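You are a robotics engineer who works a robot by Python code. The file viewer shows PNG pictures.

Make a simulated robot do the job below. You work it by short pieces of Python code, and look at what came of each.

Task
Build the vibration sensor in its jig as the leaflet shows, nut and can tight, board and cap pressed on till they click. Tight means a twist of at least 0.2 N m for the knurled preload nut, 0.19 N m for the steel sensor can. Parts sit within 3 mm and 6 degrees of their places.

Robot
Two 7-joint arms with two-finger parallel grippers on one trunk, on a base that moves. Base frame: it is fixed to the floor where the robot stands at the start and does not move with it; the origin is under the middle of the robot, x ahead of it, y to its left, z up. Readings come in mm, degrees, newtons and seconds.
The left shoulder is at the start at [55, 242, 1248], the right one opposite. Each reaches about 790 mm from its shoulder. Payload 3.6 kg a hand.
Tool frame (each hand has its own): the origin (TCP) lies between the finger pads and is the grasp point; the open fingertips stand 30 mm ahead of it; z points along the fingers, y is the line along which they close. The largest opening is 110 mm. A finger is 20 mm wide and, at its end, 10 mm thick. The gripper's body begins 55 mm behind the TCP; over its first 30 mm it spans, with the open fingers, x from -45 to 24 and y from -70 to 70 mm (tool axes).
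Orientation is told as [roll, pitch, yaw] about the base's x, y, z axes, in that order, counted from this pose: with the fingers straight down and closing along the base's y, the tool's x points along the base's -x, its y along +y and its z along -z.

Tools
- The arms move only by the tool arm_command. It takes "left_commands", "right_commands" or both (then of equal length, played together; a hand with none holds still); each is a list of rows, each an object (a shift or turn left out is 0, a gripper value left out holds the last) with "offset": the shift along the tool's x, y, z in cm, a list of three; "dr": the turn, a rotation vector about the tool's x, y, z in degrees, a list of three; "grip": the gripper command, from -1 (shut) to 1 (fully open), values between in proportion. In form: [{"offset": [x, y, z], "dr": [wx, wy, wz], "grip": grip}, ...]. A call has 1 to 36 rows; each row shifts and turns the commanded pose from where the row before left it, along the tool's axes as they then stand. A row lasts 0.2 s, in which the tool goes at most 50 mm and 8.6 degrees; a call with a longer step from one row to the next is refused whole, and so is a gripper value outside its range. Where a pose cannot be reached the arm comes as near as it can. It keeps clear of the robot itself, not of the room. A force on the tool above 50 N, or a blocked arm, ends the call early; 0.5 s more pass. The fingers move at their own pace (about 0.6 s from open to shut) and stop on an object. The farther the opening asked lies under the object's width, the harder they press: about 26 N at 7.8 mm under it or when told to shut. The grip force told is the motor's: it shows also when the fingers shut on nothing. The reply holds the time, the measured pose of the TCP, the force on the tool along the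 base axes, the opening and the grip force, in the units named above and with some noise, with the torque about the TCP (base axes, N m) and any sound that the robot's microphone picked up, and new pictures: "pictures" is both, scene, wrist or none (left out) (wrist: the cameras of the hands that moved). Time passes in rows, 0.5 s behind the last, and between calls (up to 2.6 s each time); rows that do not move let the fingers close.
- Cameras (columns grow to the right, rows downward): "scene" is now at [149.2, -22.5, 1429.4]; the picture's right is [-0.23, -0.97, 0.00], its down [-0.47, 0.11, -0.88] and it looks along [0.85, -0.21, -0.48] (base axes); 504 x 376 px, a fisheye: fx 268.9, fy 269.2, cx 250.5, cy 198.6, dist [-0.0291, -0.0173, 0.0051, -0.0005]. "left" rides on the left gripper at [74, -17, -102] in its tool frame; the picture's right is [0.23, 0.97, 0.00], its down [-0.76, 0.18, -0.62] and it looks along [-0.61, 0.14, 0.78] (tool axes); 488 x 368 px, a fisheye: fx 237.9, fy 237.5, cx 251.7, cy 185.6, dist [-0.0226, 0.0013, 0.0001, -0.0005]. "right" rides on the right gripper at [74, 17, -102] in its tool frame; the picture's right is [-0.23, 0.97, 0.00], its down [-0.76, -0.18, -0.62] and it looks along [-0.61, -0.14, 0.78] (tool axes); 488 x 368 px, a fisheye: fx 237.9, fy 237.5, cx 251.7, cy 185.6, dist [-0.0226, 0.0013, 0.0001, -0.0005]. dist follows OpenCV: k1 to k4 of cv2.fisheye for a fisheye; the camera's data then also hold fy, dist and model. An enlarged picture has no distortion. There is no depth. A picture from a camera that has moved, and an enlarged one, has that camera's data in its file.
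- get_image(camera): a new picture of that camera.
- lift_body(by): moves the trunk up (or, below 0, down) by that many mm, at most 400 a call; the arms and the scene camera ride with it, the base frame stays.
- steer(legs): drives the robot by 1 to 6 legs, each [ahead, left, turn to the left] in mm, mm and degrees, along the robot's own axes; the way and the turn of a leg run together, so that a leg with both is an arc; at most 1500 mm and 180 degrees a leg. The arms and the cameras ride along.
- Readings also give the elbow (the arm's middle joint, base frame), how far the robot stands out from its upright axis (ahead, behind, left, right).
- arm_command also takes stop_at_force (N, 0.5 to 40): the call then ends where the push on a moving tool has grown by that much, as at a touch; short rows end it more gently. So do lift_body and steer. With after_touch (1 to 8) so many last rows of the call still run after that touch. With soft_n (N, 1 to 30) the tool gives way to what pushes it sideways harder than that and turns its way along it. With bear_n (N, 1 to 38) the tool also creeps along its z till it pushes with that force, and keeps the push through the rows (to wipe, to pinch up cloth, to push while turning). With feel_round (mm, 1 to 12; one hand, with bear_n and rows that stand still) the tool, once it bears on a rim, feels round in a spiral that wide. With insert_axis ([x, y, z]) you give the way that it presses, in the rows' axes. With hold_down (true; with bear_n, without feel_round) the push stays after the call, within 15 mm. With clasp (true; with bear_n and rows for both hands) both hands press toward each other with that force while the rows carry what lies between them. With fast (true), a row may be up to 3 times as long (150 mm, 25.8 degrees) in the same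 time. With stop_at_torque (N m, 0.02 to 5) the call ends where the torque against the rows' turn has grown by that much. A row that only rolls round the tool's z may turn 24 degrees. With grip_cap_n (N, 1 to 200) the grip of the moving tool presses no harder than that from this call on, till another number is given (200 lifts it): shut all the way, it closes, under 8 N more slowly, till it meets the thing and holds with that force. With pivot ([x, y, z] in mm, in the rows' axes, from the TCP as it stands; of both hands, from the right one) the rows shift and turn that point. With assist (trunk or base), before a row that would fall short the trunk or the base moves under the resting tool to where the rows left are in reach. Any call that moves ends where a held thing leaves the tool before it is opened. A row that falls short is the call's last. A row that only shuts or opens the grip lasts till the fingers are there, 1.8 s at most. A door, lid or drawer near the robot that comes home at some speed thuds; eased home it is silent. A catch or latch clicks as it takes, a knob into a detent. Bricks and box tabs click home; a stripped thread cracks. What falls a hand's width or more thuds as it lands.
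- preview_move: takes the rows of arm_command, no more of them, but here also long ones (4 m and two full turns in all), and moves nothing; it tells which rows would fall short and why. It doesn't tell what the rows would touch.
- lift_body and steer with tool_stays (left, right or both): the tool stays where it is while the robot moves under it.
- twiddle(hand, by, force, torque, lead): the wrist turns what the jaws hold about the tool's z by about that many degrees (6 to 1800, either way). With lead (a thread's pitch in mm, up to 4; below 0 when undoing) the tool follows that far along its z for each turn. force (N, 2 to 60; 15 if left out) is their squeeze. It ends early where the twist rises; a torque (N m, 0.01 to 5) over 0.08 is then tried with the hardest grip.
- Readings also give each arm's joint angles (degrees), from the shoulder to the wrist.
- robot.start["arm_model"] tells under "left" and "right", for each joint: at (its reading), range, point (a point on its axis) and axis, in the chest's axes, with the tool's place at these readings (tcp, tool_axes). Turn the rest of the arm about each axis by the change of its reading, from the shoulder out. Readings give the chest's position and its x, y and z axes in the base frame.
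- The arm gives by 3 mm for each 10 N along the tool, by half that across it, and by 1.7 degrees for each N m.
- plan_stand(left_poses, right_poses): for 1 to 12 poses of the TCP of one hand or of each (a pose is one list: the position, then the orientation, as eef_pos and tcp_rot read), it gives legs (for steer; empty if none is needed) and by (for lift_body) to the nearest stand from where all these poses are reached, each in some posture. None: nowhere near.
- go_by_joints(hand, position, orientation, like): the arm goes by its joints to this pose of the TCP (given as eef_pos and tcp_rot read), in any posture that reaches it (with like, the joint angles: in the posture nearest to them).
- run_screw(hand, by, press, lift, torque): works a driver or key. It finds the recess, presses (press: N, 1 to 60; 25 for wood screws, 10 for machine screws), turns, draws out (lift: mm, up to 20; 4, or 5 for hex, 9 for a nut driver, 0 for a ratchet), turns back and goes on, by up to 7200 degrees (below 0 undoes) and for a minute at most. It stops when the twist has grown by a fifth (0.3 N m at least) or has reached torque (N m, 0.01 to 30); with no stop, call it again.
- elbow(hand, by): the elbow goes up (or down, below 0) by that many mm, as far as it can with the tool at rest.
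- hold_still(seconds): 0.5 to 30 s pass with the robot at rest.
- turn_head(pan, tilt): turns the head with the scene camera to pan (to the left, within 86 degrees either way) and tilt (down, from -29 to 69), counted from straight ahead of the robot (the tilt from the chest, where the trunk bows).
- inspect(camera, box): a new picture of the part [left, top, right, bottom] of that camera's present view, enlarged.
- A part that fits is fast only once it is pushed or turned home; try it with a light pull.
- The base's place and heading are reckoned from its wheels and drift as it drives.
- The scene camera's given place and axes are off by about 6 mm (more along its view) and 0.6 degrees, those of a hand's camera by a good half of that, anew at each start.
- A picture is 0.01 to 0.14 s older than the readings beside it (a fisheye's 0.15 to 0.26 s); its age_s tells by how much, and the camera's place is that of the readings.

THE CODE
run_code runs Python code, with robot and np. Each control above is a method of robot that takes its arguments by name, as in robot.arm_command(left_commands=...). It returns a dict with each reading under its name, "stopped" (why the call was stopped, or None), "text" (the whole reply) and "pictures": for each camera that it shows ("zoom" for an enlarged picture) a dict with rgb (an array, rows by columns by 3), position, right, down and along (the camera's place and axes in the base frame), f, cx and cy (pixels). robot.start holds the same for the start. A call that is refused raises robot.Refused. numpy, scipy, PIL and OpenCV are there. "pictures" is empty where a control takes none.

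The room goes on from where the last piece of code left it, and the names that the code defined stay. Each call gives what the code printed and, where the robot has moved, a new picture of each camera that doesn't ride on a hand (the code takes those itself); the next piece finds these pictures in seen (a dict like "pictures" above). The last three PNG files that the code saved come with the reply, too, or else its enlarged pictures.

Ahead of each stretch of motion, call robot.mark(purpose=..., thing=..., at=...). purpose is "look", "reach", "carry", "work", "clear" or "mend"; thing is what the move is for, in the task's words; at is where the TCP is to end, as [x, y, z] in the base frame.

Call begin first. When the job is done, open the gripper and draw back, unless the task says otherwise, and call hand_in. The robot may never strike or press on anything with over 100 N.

Request:
begin()

```text
The code runs in /workdir/runs/start0.
time_s: 0.0
left_eef_pos: [465.6, 243.0, 1126.7]
left_tcp_rot: [0.0, 0.0, 0.0]
left_force: [-0.4, -0.3, 0.2]
left_moment: [-0.03, -0.01, 0.01]
left_grip_width: 109.9
left_finger_force: 0.0
left_joint angles: [98.5, 49.1, -81.3, 104.0, 138.3, -124.7, 99.2]
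left_elbow: [281.3, 458.3, 1262.9]
right_eef_pos: [547.3, -225.9, 1127.3]
right_tcp_rot: [-0.1, -0.1, 2.9]
right_force: [0.7, 0.1, -1.0]
right_moment: [0.01, -0.03, -0.01]
right_grip_width: 110.3
right_finger_force: 0.1
right_joint angles: [121.0, 32.7, -118.8, 80.0, -95.6, 96.5, -172.5]
right_elbow: [309.0, -387.1, 1354.3]
trunk travel left (down, up): [-363.0, 400.0]
robot x, y, heading: [-1.5, 0.8, -0.0]
stands out: [595.0, 305.0, 528.0, 467.0]
chest position: [34.8, 0.1, 1249.5]
chest axes: [[0.9953, 0.0, -0.0973], [0.0, 1.0, 0.0], [0.0973, 0.0, 0.9953]]
head pan, tilt: [-13.5, 28.6]
at 0 s; pictures: scene
```

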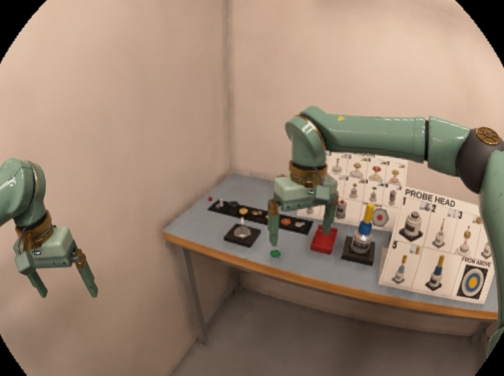

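```python
from PIL import Image
import json
def save(p,name,scale=1):
    im=Image.fromarray(p['rgb'])
    if scale!=1: im=im.resize((int(im.width*scale),int(im.height*scale)),Image.LANCZOS)
    im.save(name)
print(robot.start.keys())
print(robot.start['arm_model'])
r=robot.inspect(camera='scene',box=[190,140,350,280]); print(r['text']); p=r['pictures']['zoom']; print({k:v for k,v in p.items() if k!='rgb'}, p['rgb'].shape)
save(p,'a.png')
r=robot.inspect(camera='scene',box=[310,140,420,240]); save(r['pictures']['zoom'],'b.png')
r=robot.inspect(camera='scene',box=[370,180,500,310]); save(r['pictures']['zoom'],'c.png')
```

```text
dict_keys(['stopped', 'text', 'time_s', 'left_eef_pos', 'left_tcp_rot', 'left_force', 'left_moment', 'left_grip_width', 'left_finger_force', 'left_joint angles', 'left_elbow', 'right_eef_pos', 'right_tcp_rot', 'right_force', 'right_moment', 'right_grip_width', 'right_finger_force', 'right_joint angles', 'right_elbow', 'trunk travel left (down, up)', 'robot x, y, heading', 'stands out', 'chest position', 'chest axes', 'head pan, tilt', 'pictures', 'arm_model'])
{'left': {'at': [98.54, 49.12, -81.26, 104.02, 138.28, -124.68, 99.16], 'range': [[-66.0, 170.0], [-23.0, 147.0], [-147.0, 147.0], [2.0, 144.0], [-164.0, 164.0], [-164.0, 164.0], [-172.0, 172.0]], 'point': [[19.3, 173.6, 0.2], [19.3, 241.7, 0.2], [79.9, 312.5, 9.4], [242.1, 458.7, 38.3], [315.1, 400.8, 64.1], [420.5, 242.1, 109.2], [425.8, 242.1, 54.5]], 'axis': [[0.0, -1.0, 0.0], [-0.1491, 0.0, 0.9888], [-0.6471, -0.7561, -0.0976], [0.2609, -0.0994, -0.9602], [-0.5383, 0.8107, -0.2302], [-0.8997, 0.1373, 0.4144], [-0.0975, 0.0002, 0.9952]], 'slides': [False, False, False, False, False, False, False], 'tcp': [439.0, 242.0, -79.9], 'tool_axes': [[-0.9952, -0.0008, -0.0975], [-0.0008, 1.0, -0.0002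], [0.0975, -0.0002, -0.9952]]}, 'right': {'at': [121.04, 32.72, -118.85, 80.0, -95.56, 96.49, -172.46], 'range': [[-66.0, 170.0], [-23.0, 147.0], [-147.0, 147.0], [2.0, 144.0], [-164.0, 164.0], [-164.0, 164.0], [-172.0, 172.0]], 'point': [[19.3, -173.7, 0.2], [19.3, -241.7, 0.2], [86.7, -292.3, 40.8], [263.2, -388.9, 130.7], [351.5, -349.9, 135.7], [502.3, -226.2, 117.9], [507.6, -226.2, 63.1]], 'axis': [[0.0, -1.0, 0.0], [0.516, 0.0, -0.8566], [0.7206, -0.5406, 0.4341], [-0.2286, 0.4059, 0.8849], [0.7697, 0.6319, -0.0909], [-0.1095, 0.8511, -0.5134], [0.0974, -0.0002, -0.9953]], 'slides': [False, False, False, False, False, False, False], 'tcp': [520.8, -226.2, -71.2], 'tool_axes': [[-0.9939, -0.053, -0.0972], [-0.0527, 0.9986, -0.0053], [0.0974, -0.0002, -0.9953]]}}
2.92 times; it has an f, cx and cy of its own
{'position': array([ 149.2,  -22.5, 1429.4]), 'right': array([-2.341e-01, -9.722e-01,  2.000e-04]), 'down': array([-0.4655,  0.1119, -0.878 ]), 'along': array([ 0.8535, -0.2056, -0.4787]), 'f': 784.6, 'cx': 186.1, 'cy': 213.6, 'age_s': 0.166} (504, 504, 3)
at 0 s; pictures: a.png, b.png, c.png
```

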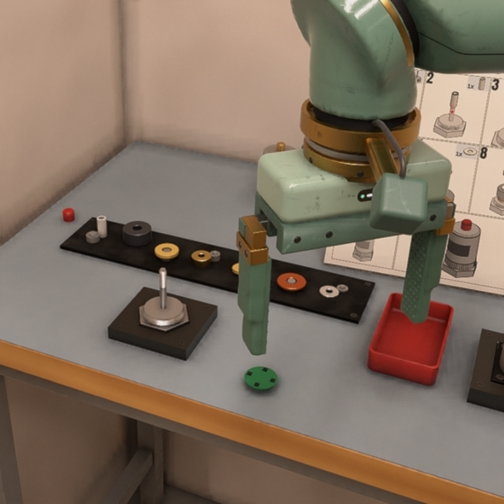

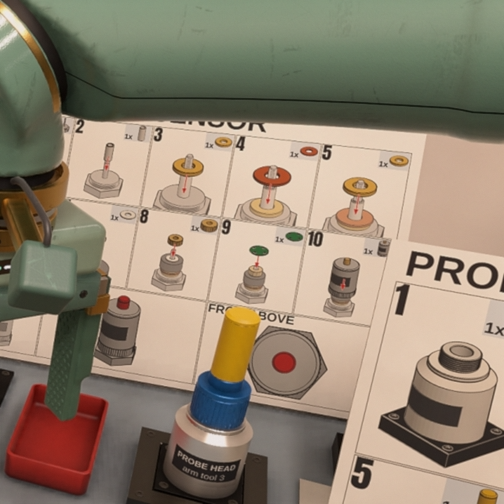

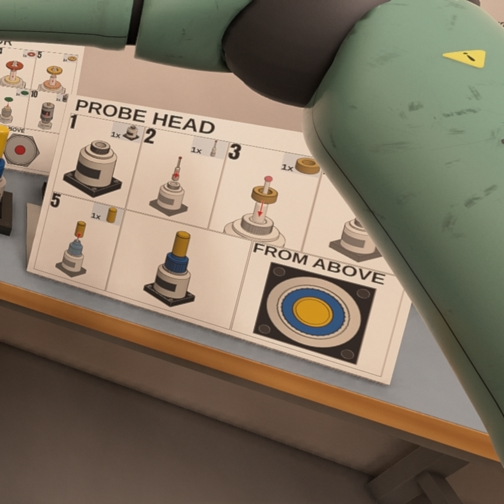

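```python
import cv2
r=robot.get_image(camera='right'); print(r['text']); pr=r['pictures']['right']; print({k:v for k,v in pr.items() if k!='rgb'}); save(pr,'a.png',2)
r=robot.get_image(camera='left'); pl=r['pictures']['left']; save(pl,'b.png',2)
r=robot.get_image(camera='scene'); ps=r['pictures']['scene']; save(ps,'c.png',2);print({k:v for k,v in ps.items() if k!='rgb'})
```

```text
taken
{'position': array([ 472.6, -212. , 1230.2]), 'right': array([ 0.175 ,  0.9845, -0.0013]), 'down': array([ 0.7704, -0.1362,  0.6228]), 'along': array([ 0.613 , -0.11  , -0.7824]), 'f': 237.9, 'cx': 251.7, 'cy': 185.6, 'fy': 237.5, 'dist': array([-0.0226,  0.0013,  0.0001, -0.0005]), 'model': 'fisheye', 'age_s': 0.173}
{'position': array([ 149.2,  -22.5, 1429.4]), 'right': array([-2.341e-01, -9.722e-01,  2.000e-04]), 'down': array([-0.4655,  0.1119, -0.878 ]), 'along': array([ 0.8535, -0.2056, -0.4787]), 'f': 268.9, 'cx': 250.5, 'cy': 198.6, 'fy': 269.2, 'dist': array([-0.0291, -0.0173,  0.0051, -0.0005]), 'model': 'fisheye', 'age_s': 0.166}
at 0 s; pictures: a.png, b.png, c.png
```

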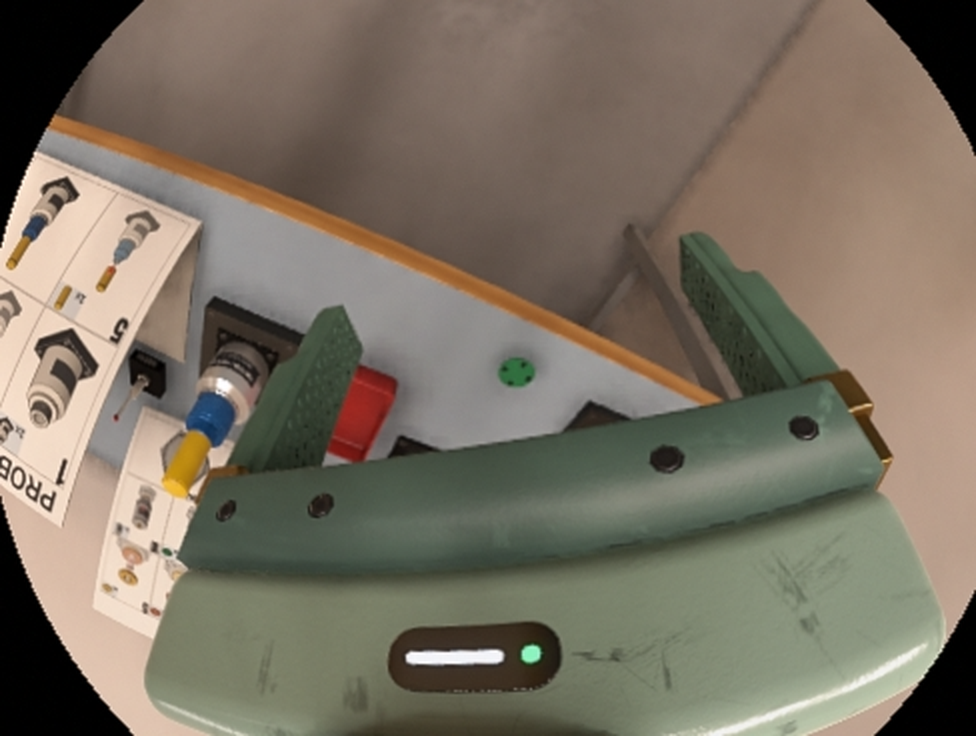

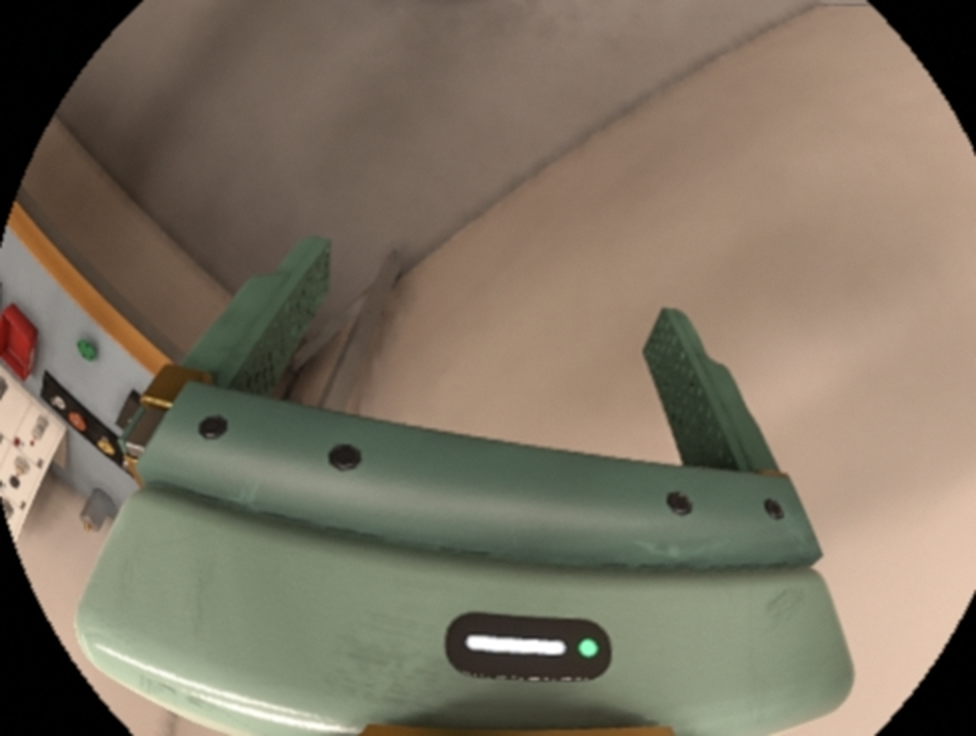

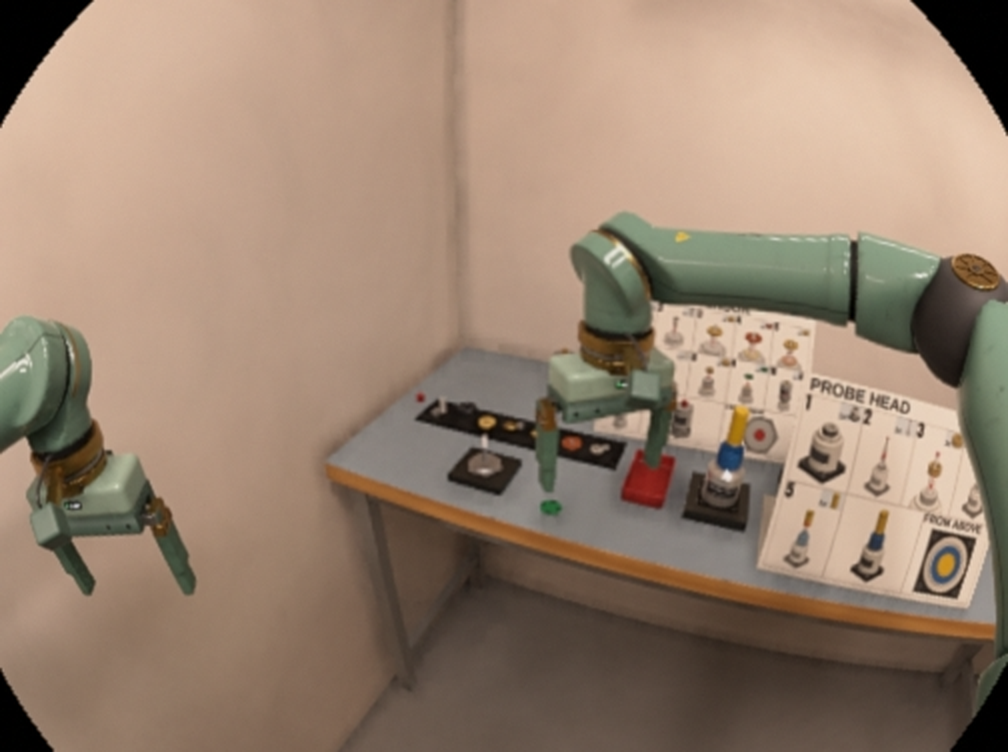

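```python
from scipy.spatial.transform import Rotation as Rot
np.set_printoptions(precision=2,suppress=True,linewidth=160)
def ray(p,u,v):
    fx=p['f']; fy=p.get('fy',fx)
    if p.get('model')=='fisheye':
        K=np.array([[fx,0,p['cx']],[0,fy,p['cy']],[0,0,1.]])
        xd=(u-p['cx'])/fx; yd=(v-p['cy'])/fy; td=np.hypot(xd,yd); k=p['dist']; t=td
        for _ in range(20):
            t=td/(1+k[0]*t**2+k[1]*t**4+k[2]*t**6+k[3]*t**8)
        s=np.sin(t)/max(td,1e-9)
        d=np.array([xd*s,yd*s,np.cos(t)])
    else:
        d=np.array([(u-p['cx'])/fx,(v-p['cy'])/fy,1.])
    w=d[0]*np.array(p['right'])+d[1]*np.array(p['down'])+d[2]*np.array(p['along'])
    return np.array(p['position'],float), w/np.linalg.norm(w)
def proj(p,X):
    X=np.atleast_2d(np.array(X,float))-np.array(p['position'])
    x=X@np.array(p['right']); y=X@np.array(p['down']); z=X@np.array(p['along'])
    fx=p['f']; fy=p.get('fy',fx)
    if p.get('model')=='fisheye':
        r=np.hypot(x,y); t=np.arctan2(r,z); k=p['dist']
        td=t*(1+k[0]*t**2+k[1]*t**4+k[2]*t**6+k[3]*t**8)
        o=np.stack([fx*td*x/np.maximum(r,1e-9)+p['cx'],fy*td*y/np.maximum(r,1e-9)+p['cy']],1)
    else: o=np.stack([fx*x/z+p['cx'],fy*y/z+p['cy']],1)
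    return o[0] if len(o)==1 else o
def tri(rays):
    A=np.zeros((3,3)); b=np.zeros(3)
    for o,d in rays:
        M=np.eye(3)-np.outer(d,d); A+=M; b+=M@o
    X=np.linalg.solve(A,b)
    return X,[float(np.linalg.norm(np.cross(X-o,d))) for o,d in rays]
def onz(p,u,v,z):
    o,d=ray(p,u,v); return o+d*(z-o[2])/d[2]
X,e=tri([ray(ps,275.3,253.5),ray(pr,258.3,185.8),ray(pl,43.5,174.3)]); print(X,e)
z=X[2]
for n,(u,v) in dict(corner=(328,461),front=(760,590),front2=(980,625),backleft=(462,349),jig=(485,470),cap=(420,398),trayl=(417,418),trayr=(617,467),red=(648,490),probe=(716,510),leafL=(598,430),leafR=(785,463),pl=(760,570),pr=(968,607)).items():
    print(n,onz(ps,u/2,v/2,z))
print('floor', onz(ps,410/2,688/2,0), onz(ps,340/2,752/2,0),onz(ps,470/2,580/2,0))
```

```text
[ 761.45 -250.69  869.51] [6.909334877816586, 2.788346125499676, 4.246297844469005]
corner [982.63 106.3  869.51]
front [ 500.79 -488.68  869.51]
front2 [ 232.23 -828.05  869.51]
backleft [1427.22 -225.35  869.51]
jig [ 895.21 -173.4   869.51]
cap [1185.31  -89.9   869.51]
trayl [1101.24  -74.83  869.51]
trayr [ 845.35 -403.88  869.51]
red [ 768.51 -429.11  869.51]
probe [ 683.45 -518.92  869.51]
leafL [ 970.83 -417.98  869.51]
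leafR [ 756.85 -739.81  869.51]
pl [ 535.52 -512.18  869.51]
pr [ 276.66 -835.47  869.51]
floor [1008.47   48.36    0.  ] [807.33 277.67   0.  ] [1419.28 -216.48   -0.  ]
at 0 s; pictures: none, as the robot has not moved
```

```python
def zoom(cam,box,name=None,scale=1):
    r=robot.inspect(camera=cam,box=[float(b) for b in box]); p=r['pictures']['zoom']
    if name: save(p,name,scale)
    return p
z1=zoom('scene',[195,180,275,260],'a.png',2)
z2=zoom('scene',[150,260,266,376],'b.png',2)
z3=zoom('left',[0,140,130,280],'c.png',2)
```

```text
at 0 s; pictures: a.png, b.png, c.png
```

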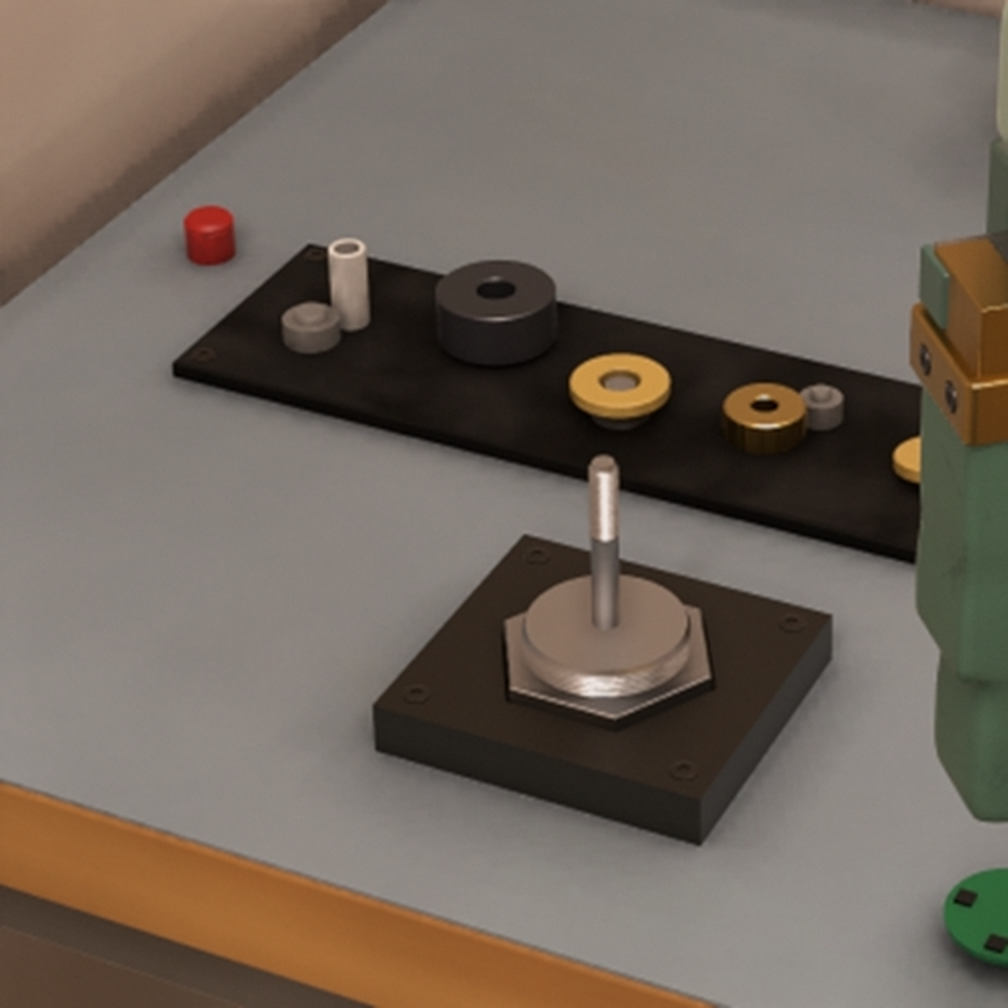

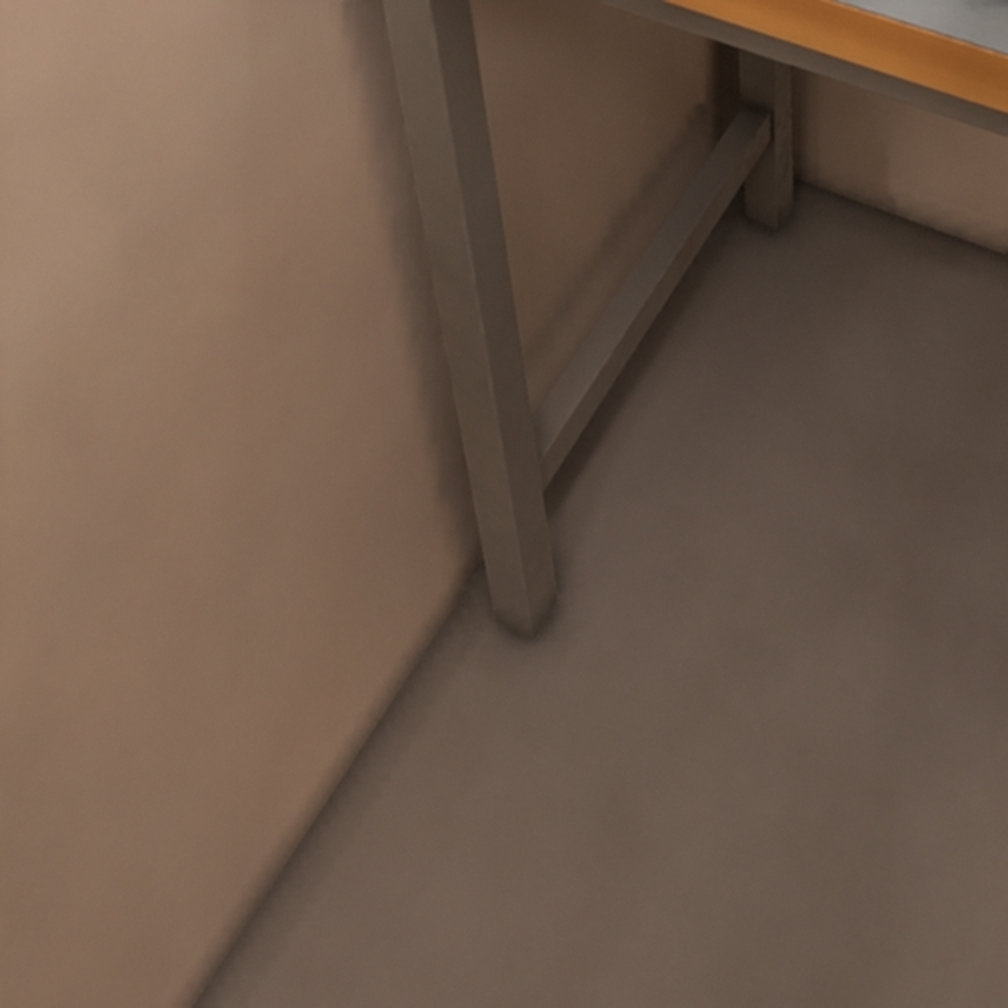

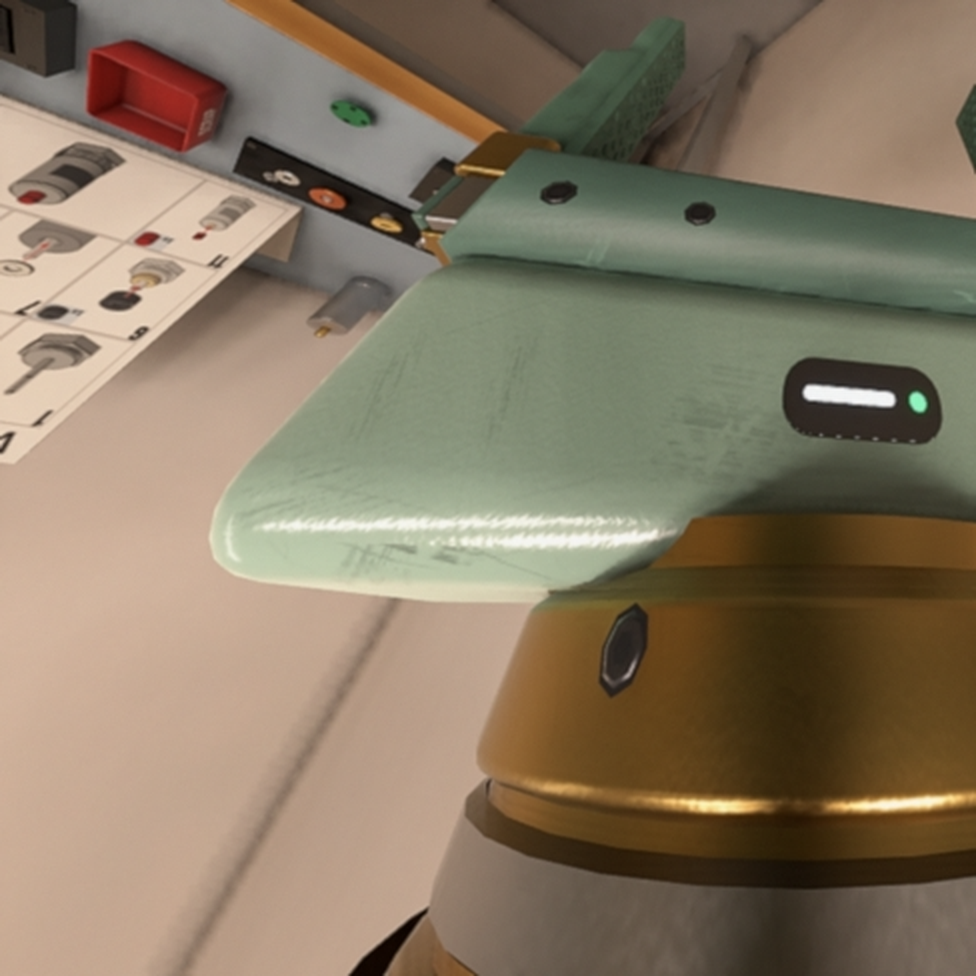

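```python
th=np.radians(-38.8); A=np.array([np.cos(th),np.sin(th),0]); L=np.array([-np.sin(th),np.cos(th),0])
def al(X): X=np.array(X,float); return np.array([X@A,X@L,X[2]])
def W(a,l,z): return a*A+l*L+np.array([0,0,z])
for n,(u,v) in dict(w1=(195,1005),w2=(470,570),w3=(340,775),leg=(530,635),back=(810,186),back2=(1005,252)).items():
    print(n,al(onz(z2,u/2,v/2,0)))
for n,(u,v) in dict(edge1=(0,308),edge2=(385,5),cap=(210,252),sleeve=(350,320),mass=(497,338),front=(0,782),front2=(715,1005),j1=(376,750),j2=(700,845),j3=(832,655)).items():
    print(n,al(onz(z1,u/2,v/2,868)))
print('can',al(onz(z3,370/2,295/2,868)))
a=zoom('scene',[325,150,375,200],'a.png',2)
a=zoom('scene',[358,152,410,204],'b.png',2)
a=zoom('left',[0,175,70,275]); Image.fromarray(a['rgb']).rotate(150,Image.BICUBIC,expand=True).resize((1200,1200),Image.LANCZOS).save('c.png')
```

```text
w1 [429.39 728.39   0.  ]
w2 [771.09 741.33   0.  ]
w3 [591.78 734.84   0.  ]
leg [747.03 660.78   0.  ]
back [1289.28  660.67    0.  ]
back2 [1297.52  431.81    0.  ]
edge1 [908.8  708.95 868.  ]
edge2 [1180.49  714.6   868.  ]
cap [973.1  665.53 868.  ]
sleeve [952.93 596.38 868.  ]
mass [963.66 545.39 868.  ]
front [695.13 554.3  868.  ]
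front2 [698.06 340.08 868.  ]
j1 [751.25 468.59 868.  ]
j2 [752.57 369.97 868.  ]
j3 [846.01 371.95 868.  ]
can [1193.86  419.82  868.  ]
at 0 s; pictures: a.png, b.png, c.png
```

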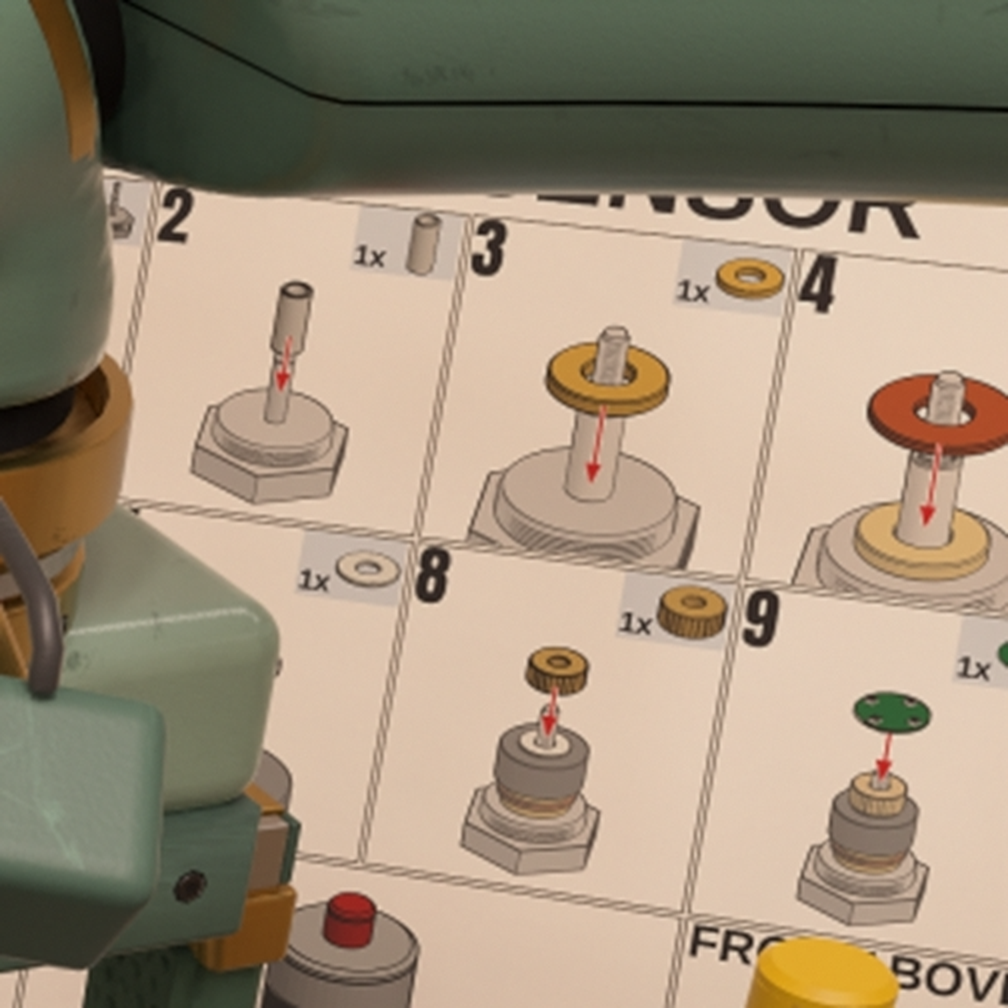

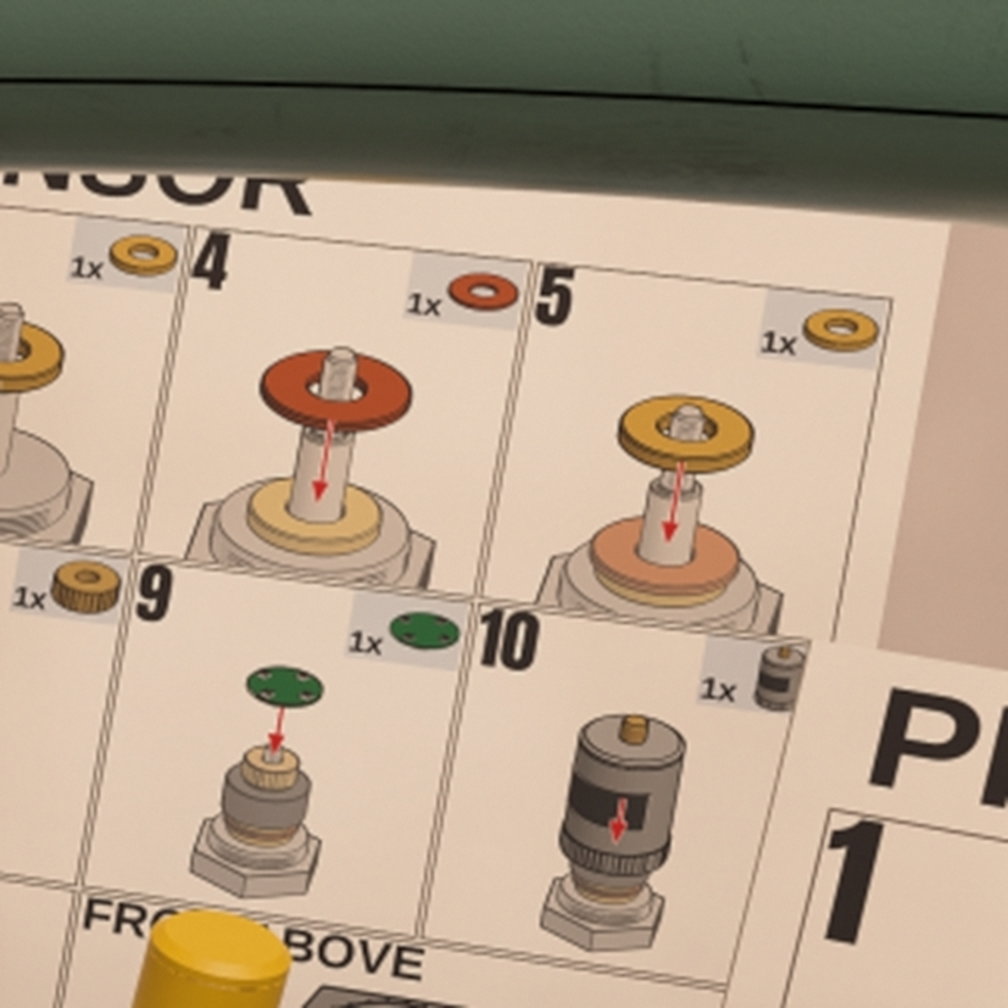

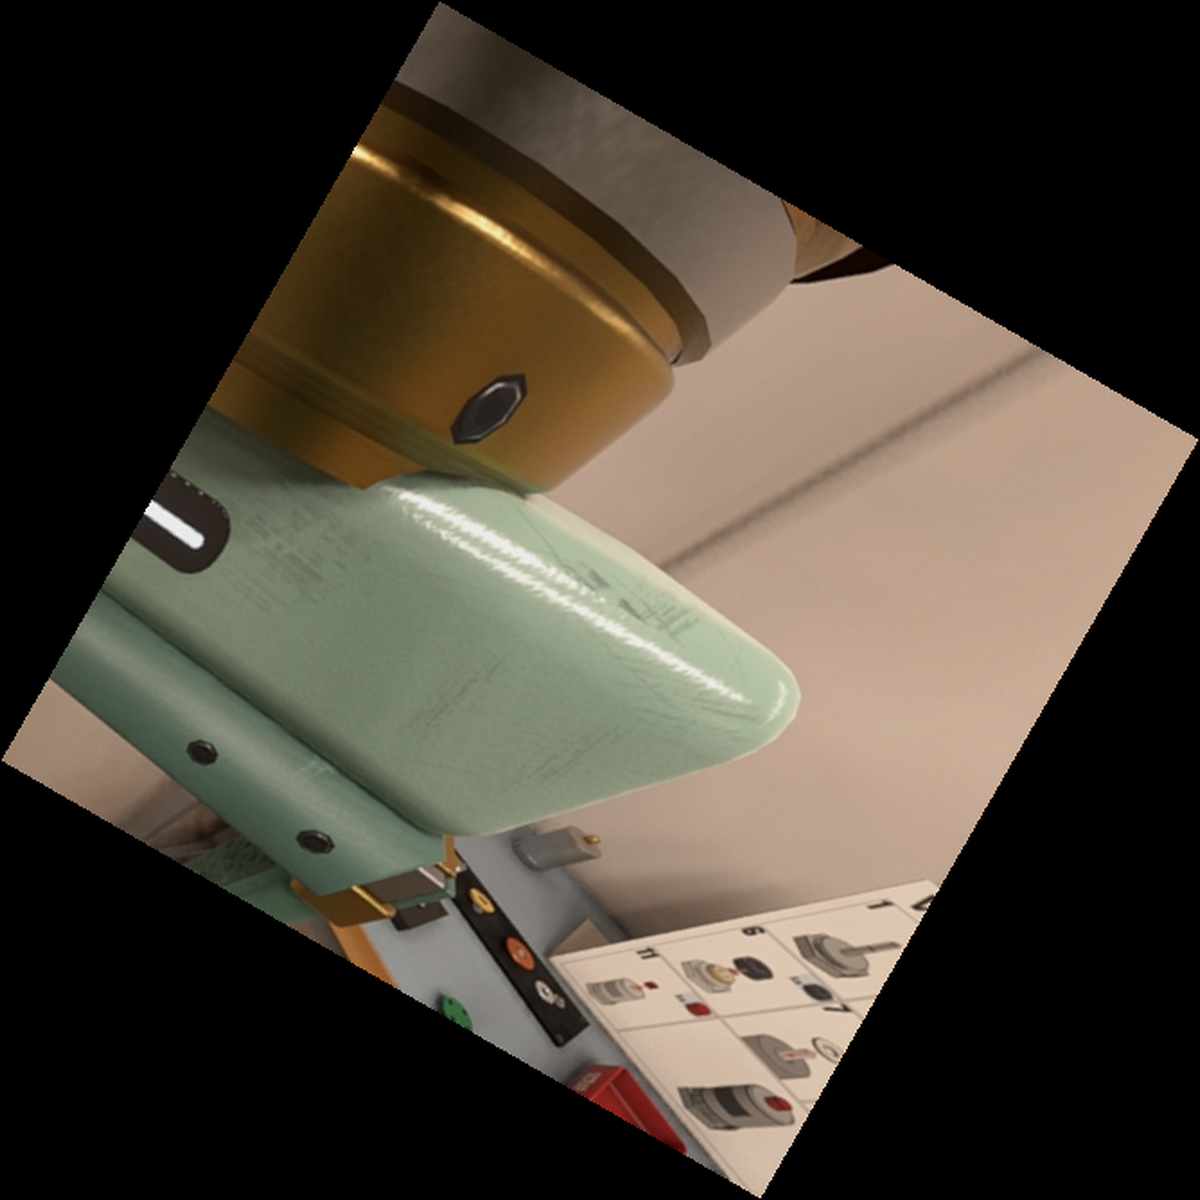

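```python
P=dict(jig=(799,420,930),jigup=(799,420,1060),board=(749,284,900),washer=(945,250,905),sleeve=(953,596,925),cap=(973,665,900),can=(1194,420,940))
def pose(n,yaw): return list(map(float,W(*P[n])))+[0,0,float(yaw)]
for hand in ('left','right'):
  for names in (list(P),['jig','jigup','board','washer','sleeve'],['jig','jigup','can','cap'],['can']):
    for yaw in (-39,0,51):
        r=robot.plan_stand(**{hand+'_poses':[pose(n,yaw) for n in names]})
        print(hand,names,yaw,r['text'])
```

```text
left ['jig', 'jigup', 'board', 'washer', 'sleeve', 'cap', 'can'] -39 legs: [[525.0, -225.0, 0.0], [0.0, 0.0, -90.0]]
by: 200.0
left ['jig', 'jigup', 'board', 'washer', 'sleeve', 'cap', 'can'] 0 legs: [[525.0, -225.0, 0.0], [0.0, 0.0, -90.0]]
by: 200.0
left ['jig', 'jigup', 'board', 'washer', 'sleeve', 'cap', 'can'] 51 legs: [[525.0, -225.0, 0.0], [0.0, 0.0, -90.0]]
by: 200.0
left ['jig', 'jigup', 'board', 'washer', 'sleeve'] -39 legs: [[450.0, -150.0, 0.0], [0.0, 0.0, -30.0]]
by: -100.0
left ['jig', 'jigup', 'board', 'washer', 'sleeve'] 0 legs: [[450.0, -150.0, 0.0], [0.0, 0.0, -30.0]]
by: -200.0
left ['jig', 'jigup', 'board', 'washer', 'sleeve'] 51 legs: [[525.0, -300.0, 0.0], [0.0, 0.0, -15.0]]
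by: 0.0
left ['jig', 'jigup', 'can', 'cap'] -39 legs: [[450.0, -300.0, 0.0], [0.0, 0.0, -90.0]]
by: -100.0
left ['jig', 'jigup', 'can', 'cap'] 0 legs: [[450.0, -300.0, 0.0], [0.0, 0.0, -90.0]]
by: -100.0
left ['jig', 'jigup', 'can', 'cap'] 51 legs: [[450.0, -300.0, 0.0], [0.0, 0.0, -90.0]]
by: -100.0
left ['can'] -39 legs: [[525.0, -225.0, 0.0], [0.0, 0.0, -60.0]]
by: -100.0
left ['can'] 0 legs: [[525.0, -225.0, 0.0], [0.0, 0.0, -60.0]]
by: -100.0
left ['can'] 51 legs: [[525.0, -225.0, 0.0], [0.0, 0.0, -60.0]]
by: -100.0
right ['jig', 'jigup', 'board', 'washer', 'sleeve', 'cap', 'can'] -39 legs: [[600.0, 0.0, 0.0], [0.0, 0.0, 60.0]]
by: -300.0
right ['jig', 'jigup', 'board', 'washer', 'sleeve', 'cap', 'can'] 0 legs: [[600.0, 0.0, 0.0], [0.0, 0.0, 60.0]]
by: -300.0
right ['jig', 'jigup', 'board', 'washer', 'sleeve', 'cap', 'can'] 51 legs: [[600.0, 0.0, 0.0], [0.0, 0.0, 60.0]]
by: -300.0
right ['jig', 'jigup', 'board', 'washer', 'sleeve'] -39 legs: [[525.0, 150.0, 0.0], [0.0, 0.0, 15.0]]
by: 0.0
right ['jig', 'jigup', 'board', 'washer', 'sleeve'] 0 legs: [[525.0, 150.0, 0.0], [0.0, 0.0, 15.0]]
by: 0.0
right ['jig', 'jigup', 'board', 'washer', 'sleeve'] 51 legs: [[525.0, 150.0, 0.0], [0.0, 0.0, 15.0]]
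by: 0.0
right ['jig', 'jigup', 'can', 'cap'] -39 legs: [[600.0, -75.0, 0.0]]
by: -100.0
right ['jig', 'jigup', 'can', 'cap'] 0 legs: [[525.0, -225.0, 0.0], [0.0, 0.0, 30.0]]
by: -100.0
right ['jig', 'jigup', 'can', 'cap'] 51 legs: [[600.0, -75.0, 0.0]]
by: -100.0
right ['can'] -39 legs: [[675.0, 0.0, 0.0]]
by: -100.0
right ['can'] 0 legs: [[675.0, 0.0, 0.0]]
by: -100.0
right ['can'] 51 legs: [[675.0, 0.0, 0.0]]
by: -100.0
at 0 s; pictures: scene
```

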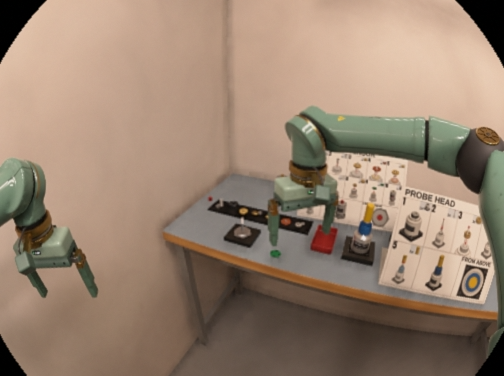

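```python
from scipy.optimize import least_squares
AM=robot.start['arm_model']
R0=np.diag([-1.,1,-1])
def Rof(rpy): return Rot.from_euler('xyz',rpy,degrees=True).as_matrix()@R0
def rpyof(R): return Rot.from_matrix(R@R0).as_euler('xyz',degrees=True)
def fk(hand,q):
    m=AM[hand]; R=np.eye(3); t=np.zeros(3); pts=[]
    for i in range(7):
        p=np.array(m['point'][i]); ax=np.array(m['axis'][i]); ax/=np.linalg.norm(ax)
        pts.append(R@p+t)
        Ri=Rot.from_rotvec(ax*np.radians(q[i]-m['at'][i])).as_matrix()
        t=R@(p-Ri@p)+t; R=R@Ri
    return R@np.array(m['tcp'])+t, R@np.array(m['tool_axes']).T, np.array(pts)
s=robot.start
Cp=np.array(s['chest position']); Cr=np.array(s['chest axes']).T
for h in ('left','right'):
    t,R,pts=fk(h,AM[h]['at']); print(Cp+Cr@t, rpyof(Cr@R)); print((Cr@pts.T).T+Cp)
    print(np.linalg.norm(pts[3]-pts[1]),np.linalg.norm(pts[5]-pts[3]))
    for q4 in (2,10,20,30,40,60,144):
        q=np.array(AM[h]['at']); q[3]=q4; pts=fk(h,q)[2]; print(q4,np.linalg.norm(pts[5]-pts[1]))
# heights of the leaflets and probe head
def ona(p,u,v,a):
    o,d=ray(p,u,v); return o+d*(a-o@A)/(d@A)
X,e=tri([ray(ps,741/2,409/2),ray(pr,174/2,487/2)]); print('probe top',al(X),e)
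X,e=tri([ray(ps,810/2,372/2),ray(pr,62/2,527/2)]); print('probe leaflet top left',al(X),e)
X,e=tri([ray(ps,757/2,570/2),ray(pr,203/2,220/2)]); print('probe leaflet bottom left',al(X),e)
X,e=tri([ray(ps,816/2,318/2),ray(pr,93/2,606/2)]); print('sensor leaflet top right',al(X),e)
X,e=tri([ray(ps,597/2,429/2),ray(z3,299/2,208/2)]); print('sensor leaflet bottom left',al(X),e)
o,d=ray(z3,15/2,462/2); l0=al(X)[1]; print('sensor leaflet top left',al(o+d*(l0-o@L)/(d@L)))
```

```text
[ 463.96  242.1  1127.26] [-0.01 -0.01  0.05]
[[  54.03  173.7  1247.82]
 [  54.03  241.8  1247.82]
 [ 115.24  312.6  1251.08]
 [ 279.49  458.8  1264.06]
 [ 354.66  400.9  1282.64]
 [ 463.95  242.2  1317.27]
 [ 463.9   242.2  1262.31]]
313.337597488715 289.4286267804206
2 600.8520396950763
10 602.7363369623486
20 600.9690882635496
30 594.6353986887037
40 583.7837083333384
60 548.8923845084738
144 242.03154400921602
[ 546.22 -226.1  1127.96] [-0.01 -0.    3.04]
[[  54.03 -173.6  1247.82]
 [  54.03 -241.6  1247.82]
 [ 125.06 -292.2  1281.67]
 [ 309.48 -388.8  1353.98]
 [ 397.85 -349.8  1350.36]
 [ 546.21 -226.1  1317.97]
 [ 546.15 -226.1  1262.91]]
313.34533664951834 289.48910169469247
2 600.9258962247748
10 602.8052734738826
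20 601.0313760228377
30 594.6905308861755
40 583.8312318011422
60 548.9235580927642
144 241.9869557672028
probe top [ 854.19   27.28 1058.11] [5.3425281896101415, 5.342528189610042]
probe leaflet top left [ 918.34  -75.42 1116.66] [2.9679165273061554, 2.9679165273063934]
probe leaflet bottom left [729.88 -55.71 873.42] [2.540634922562545, 2.5406349225627984]
sensor leaflet top right [1206.39 -117.33 1121.51] [3.2176373346413687, 3.217637334641396]
sensor leaflet bottom left [1023.16  284.43  863.13] [4.849439211156006, 4.849439211155871]
sensor leaflet top left [1281.44  284.43 1106.96]
at 0 s; pictures: none, as the robot has not moved
```

```python
def leg_to(x,y,h,cur):
    d=np.array([x-cur[0],y-cur[1]]); c=np.radians(cur[2]); d=np.array([[np.cos(c),np.sin(c)],[-np.sin(c),np.cos(c)]])@d
    t=np.radians(h-cur[2])
    if abs(t)<1e-6: return [float(d[0]),float(d[1]),0.]
    M=np.array([[np.sin(t),-(1-np.cos(t))],[1-np.cos(t),np.sin(t)]])/t
    u=np.linalg.solve(M,d); return [float(u[0]),float(u[1]),float(h-cur[2])]
T=W(367,110,0); leg=leg_to(T[0],T[1],-60,s['robot x, y, heading']); print(T,leg)
robot.mark(purpose='reach',thing='sleeve and jig on the table',at=[798,-426,1127])
r=robot.steer(legs=[leg]); print(r['text'])
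r=robot.turn_head(pan=48,tilt=45); print(r['text']); S=r
save(r['pictures']['scene'],'a.png',2)
```

```text
[ 354.94 -144.24    0.  ] [399.19934696142656, 55.09986965916473, -60.0]
time_s: 5.9
left_eef_pos: [784.1, -446.0, 1126.9]
left_tcp_rot: [0.0, 0.0, -61.8]
left_force: [-0.2, 0.1, 0.3]
left_moment: [-0.02, 0.01, -0.01]
left_grip_width: 109.9
left_finger_force: 0.0
left_joint angles: [98.6, 49.2, -81.3, 104.1, 138.3, -124.7, 99.2]
left_elbow: [888.8, -184.9, 1262.6]
right_eef_pos: [410.3, -740.2, 1127.4]
right_tcp_rot: [0.0, 0.0, -58.8]
right_force: [-0.4, 0.0, 0.2]
right_moment: [-0.02, -0.01, 0.0]
right_grip_width: 110.3
right_finger_force: 0.0
right_joint angles: [121.0, 32.7, -118.8, 79.9, -95.5, 96.5, -172.5]
right_elbow: [154.2, -607.8, 1353.9]
trunk travel left (down, up): [-363.0, 400.0]
robot x, y, heading: [351.0, -151.1, -62.0]
stands out: [595.0, 307.0, 528.0, 467.0]
chest position: [368.9, -182.9, 1250.8]
chest axes: [[0.4693, -0.8777, -0.097], [0.8818, 0.4715, -0.0001], [0.0458, -0.0854, 0.9953]]
head pan, tilt: [-13.5, 28.6]
time_s: 7.6
left_eef_pos: [784.2, -446.2, 1126.7]
left_tcp_rot: [0.0, 0.1, -61.8]
left_force: [-0.7, -0.4, -0.1]
left_moment: [0.01, 0.02, 0.0]
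left_grip_width: 109.9
left_finger_force: 0.0
left_joint angles: [98.6, 49.2, -81.3, 104.1, 138.3, -124.7, 99.2]
left_elbow: [886.6, -181.7, 1265.4]
right_eef_pos: [410.4, -740.5, 1127.2]
right_tcp_rot: [0.0, 0.1, -58.8]
right_force: [0.0, -0.4, -0.1]
right_moment: [-0.01, 0.0, 0.02]
right_grip_width: 110.3
right_finger_force: 0.0
right_joint angles: [121.0, 32.7, -118.8, 79.9, -95.5, 96.5, -172.5]
right_elbow: [154.2, -607.8, 1353.9]
trunk travel left (down, up): [-363.0, 400.0]
robot x, y, heading: [350.9, -151.0, -62.0]
stands out: [595.0, 307.0, 528.0, 467.0]
chest position: [368.9, -183.2, 1250.8]
chest axes: [[0.4695, -0.8776, -0.0973], [0.8818, 0.4717, 0.0], [0.0459, -0.0858, 0.9953]]
head pan, tilt: [47.9, 44.9]
at 8 s; pictures: scene, a.png
```

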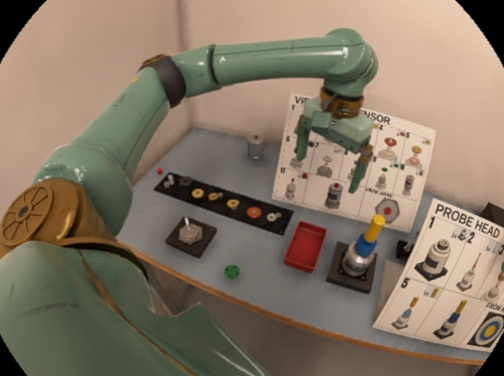

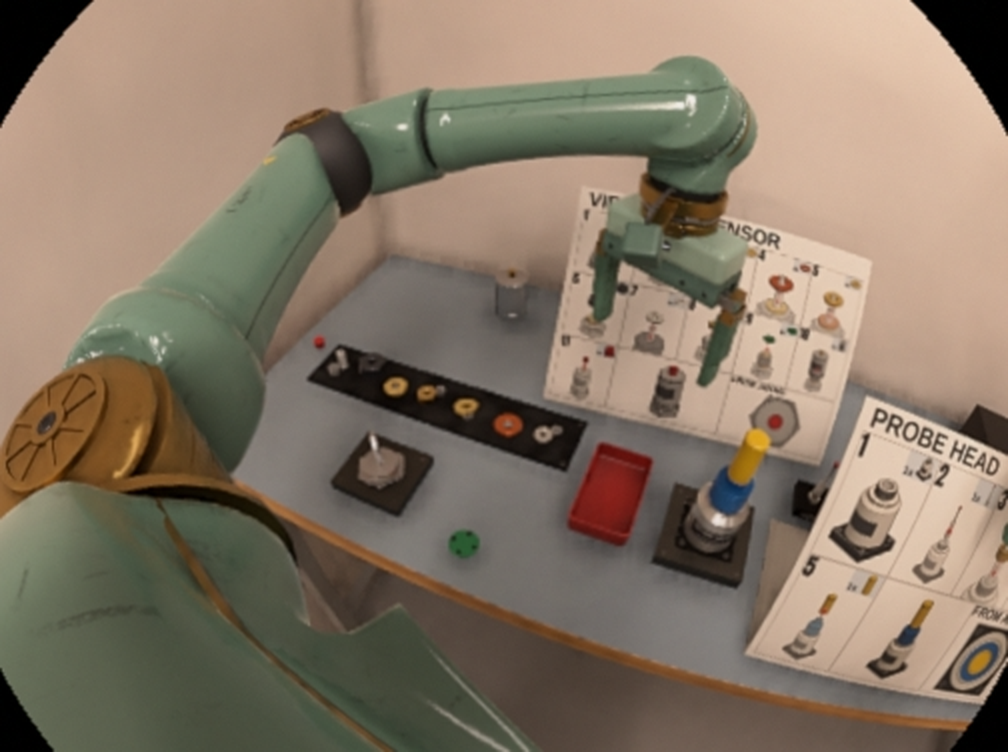

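```python
s2=S['pictures']['scene']; print({k:v for k,v in s2.items() if k!='rgb'})
t1=zoom('scene',[150,150,220,220],'a.png',2)
t2=zoom('scene',[215,175,295,255],'b.png',2)
t3=zoom('scene',[163,205,245,287],'c.png',2)
print(t1['f'],t2['f'],t3['f'])
```

```text
{'position': array([ 461.1, -221. , 1403.3]), 'right': array([-0.24, -0.97, -0.  ]), 'down': array([-0.69,  0.17, -0.71]), 'along': array([ 0.69, -0.17, -0.71]), 'f': 268.9, 'cx': 250.5, 'cy': 198.6, 'fy': 269.2, 'dist': array([-0.03, -0.02,  0.01, -0.  ]), 'model': 'fisheye', 'age_s': 0.192}
1767.8 1651.7 1512.6
at 8 s; pictures: a.png, b.png, c.png
```

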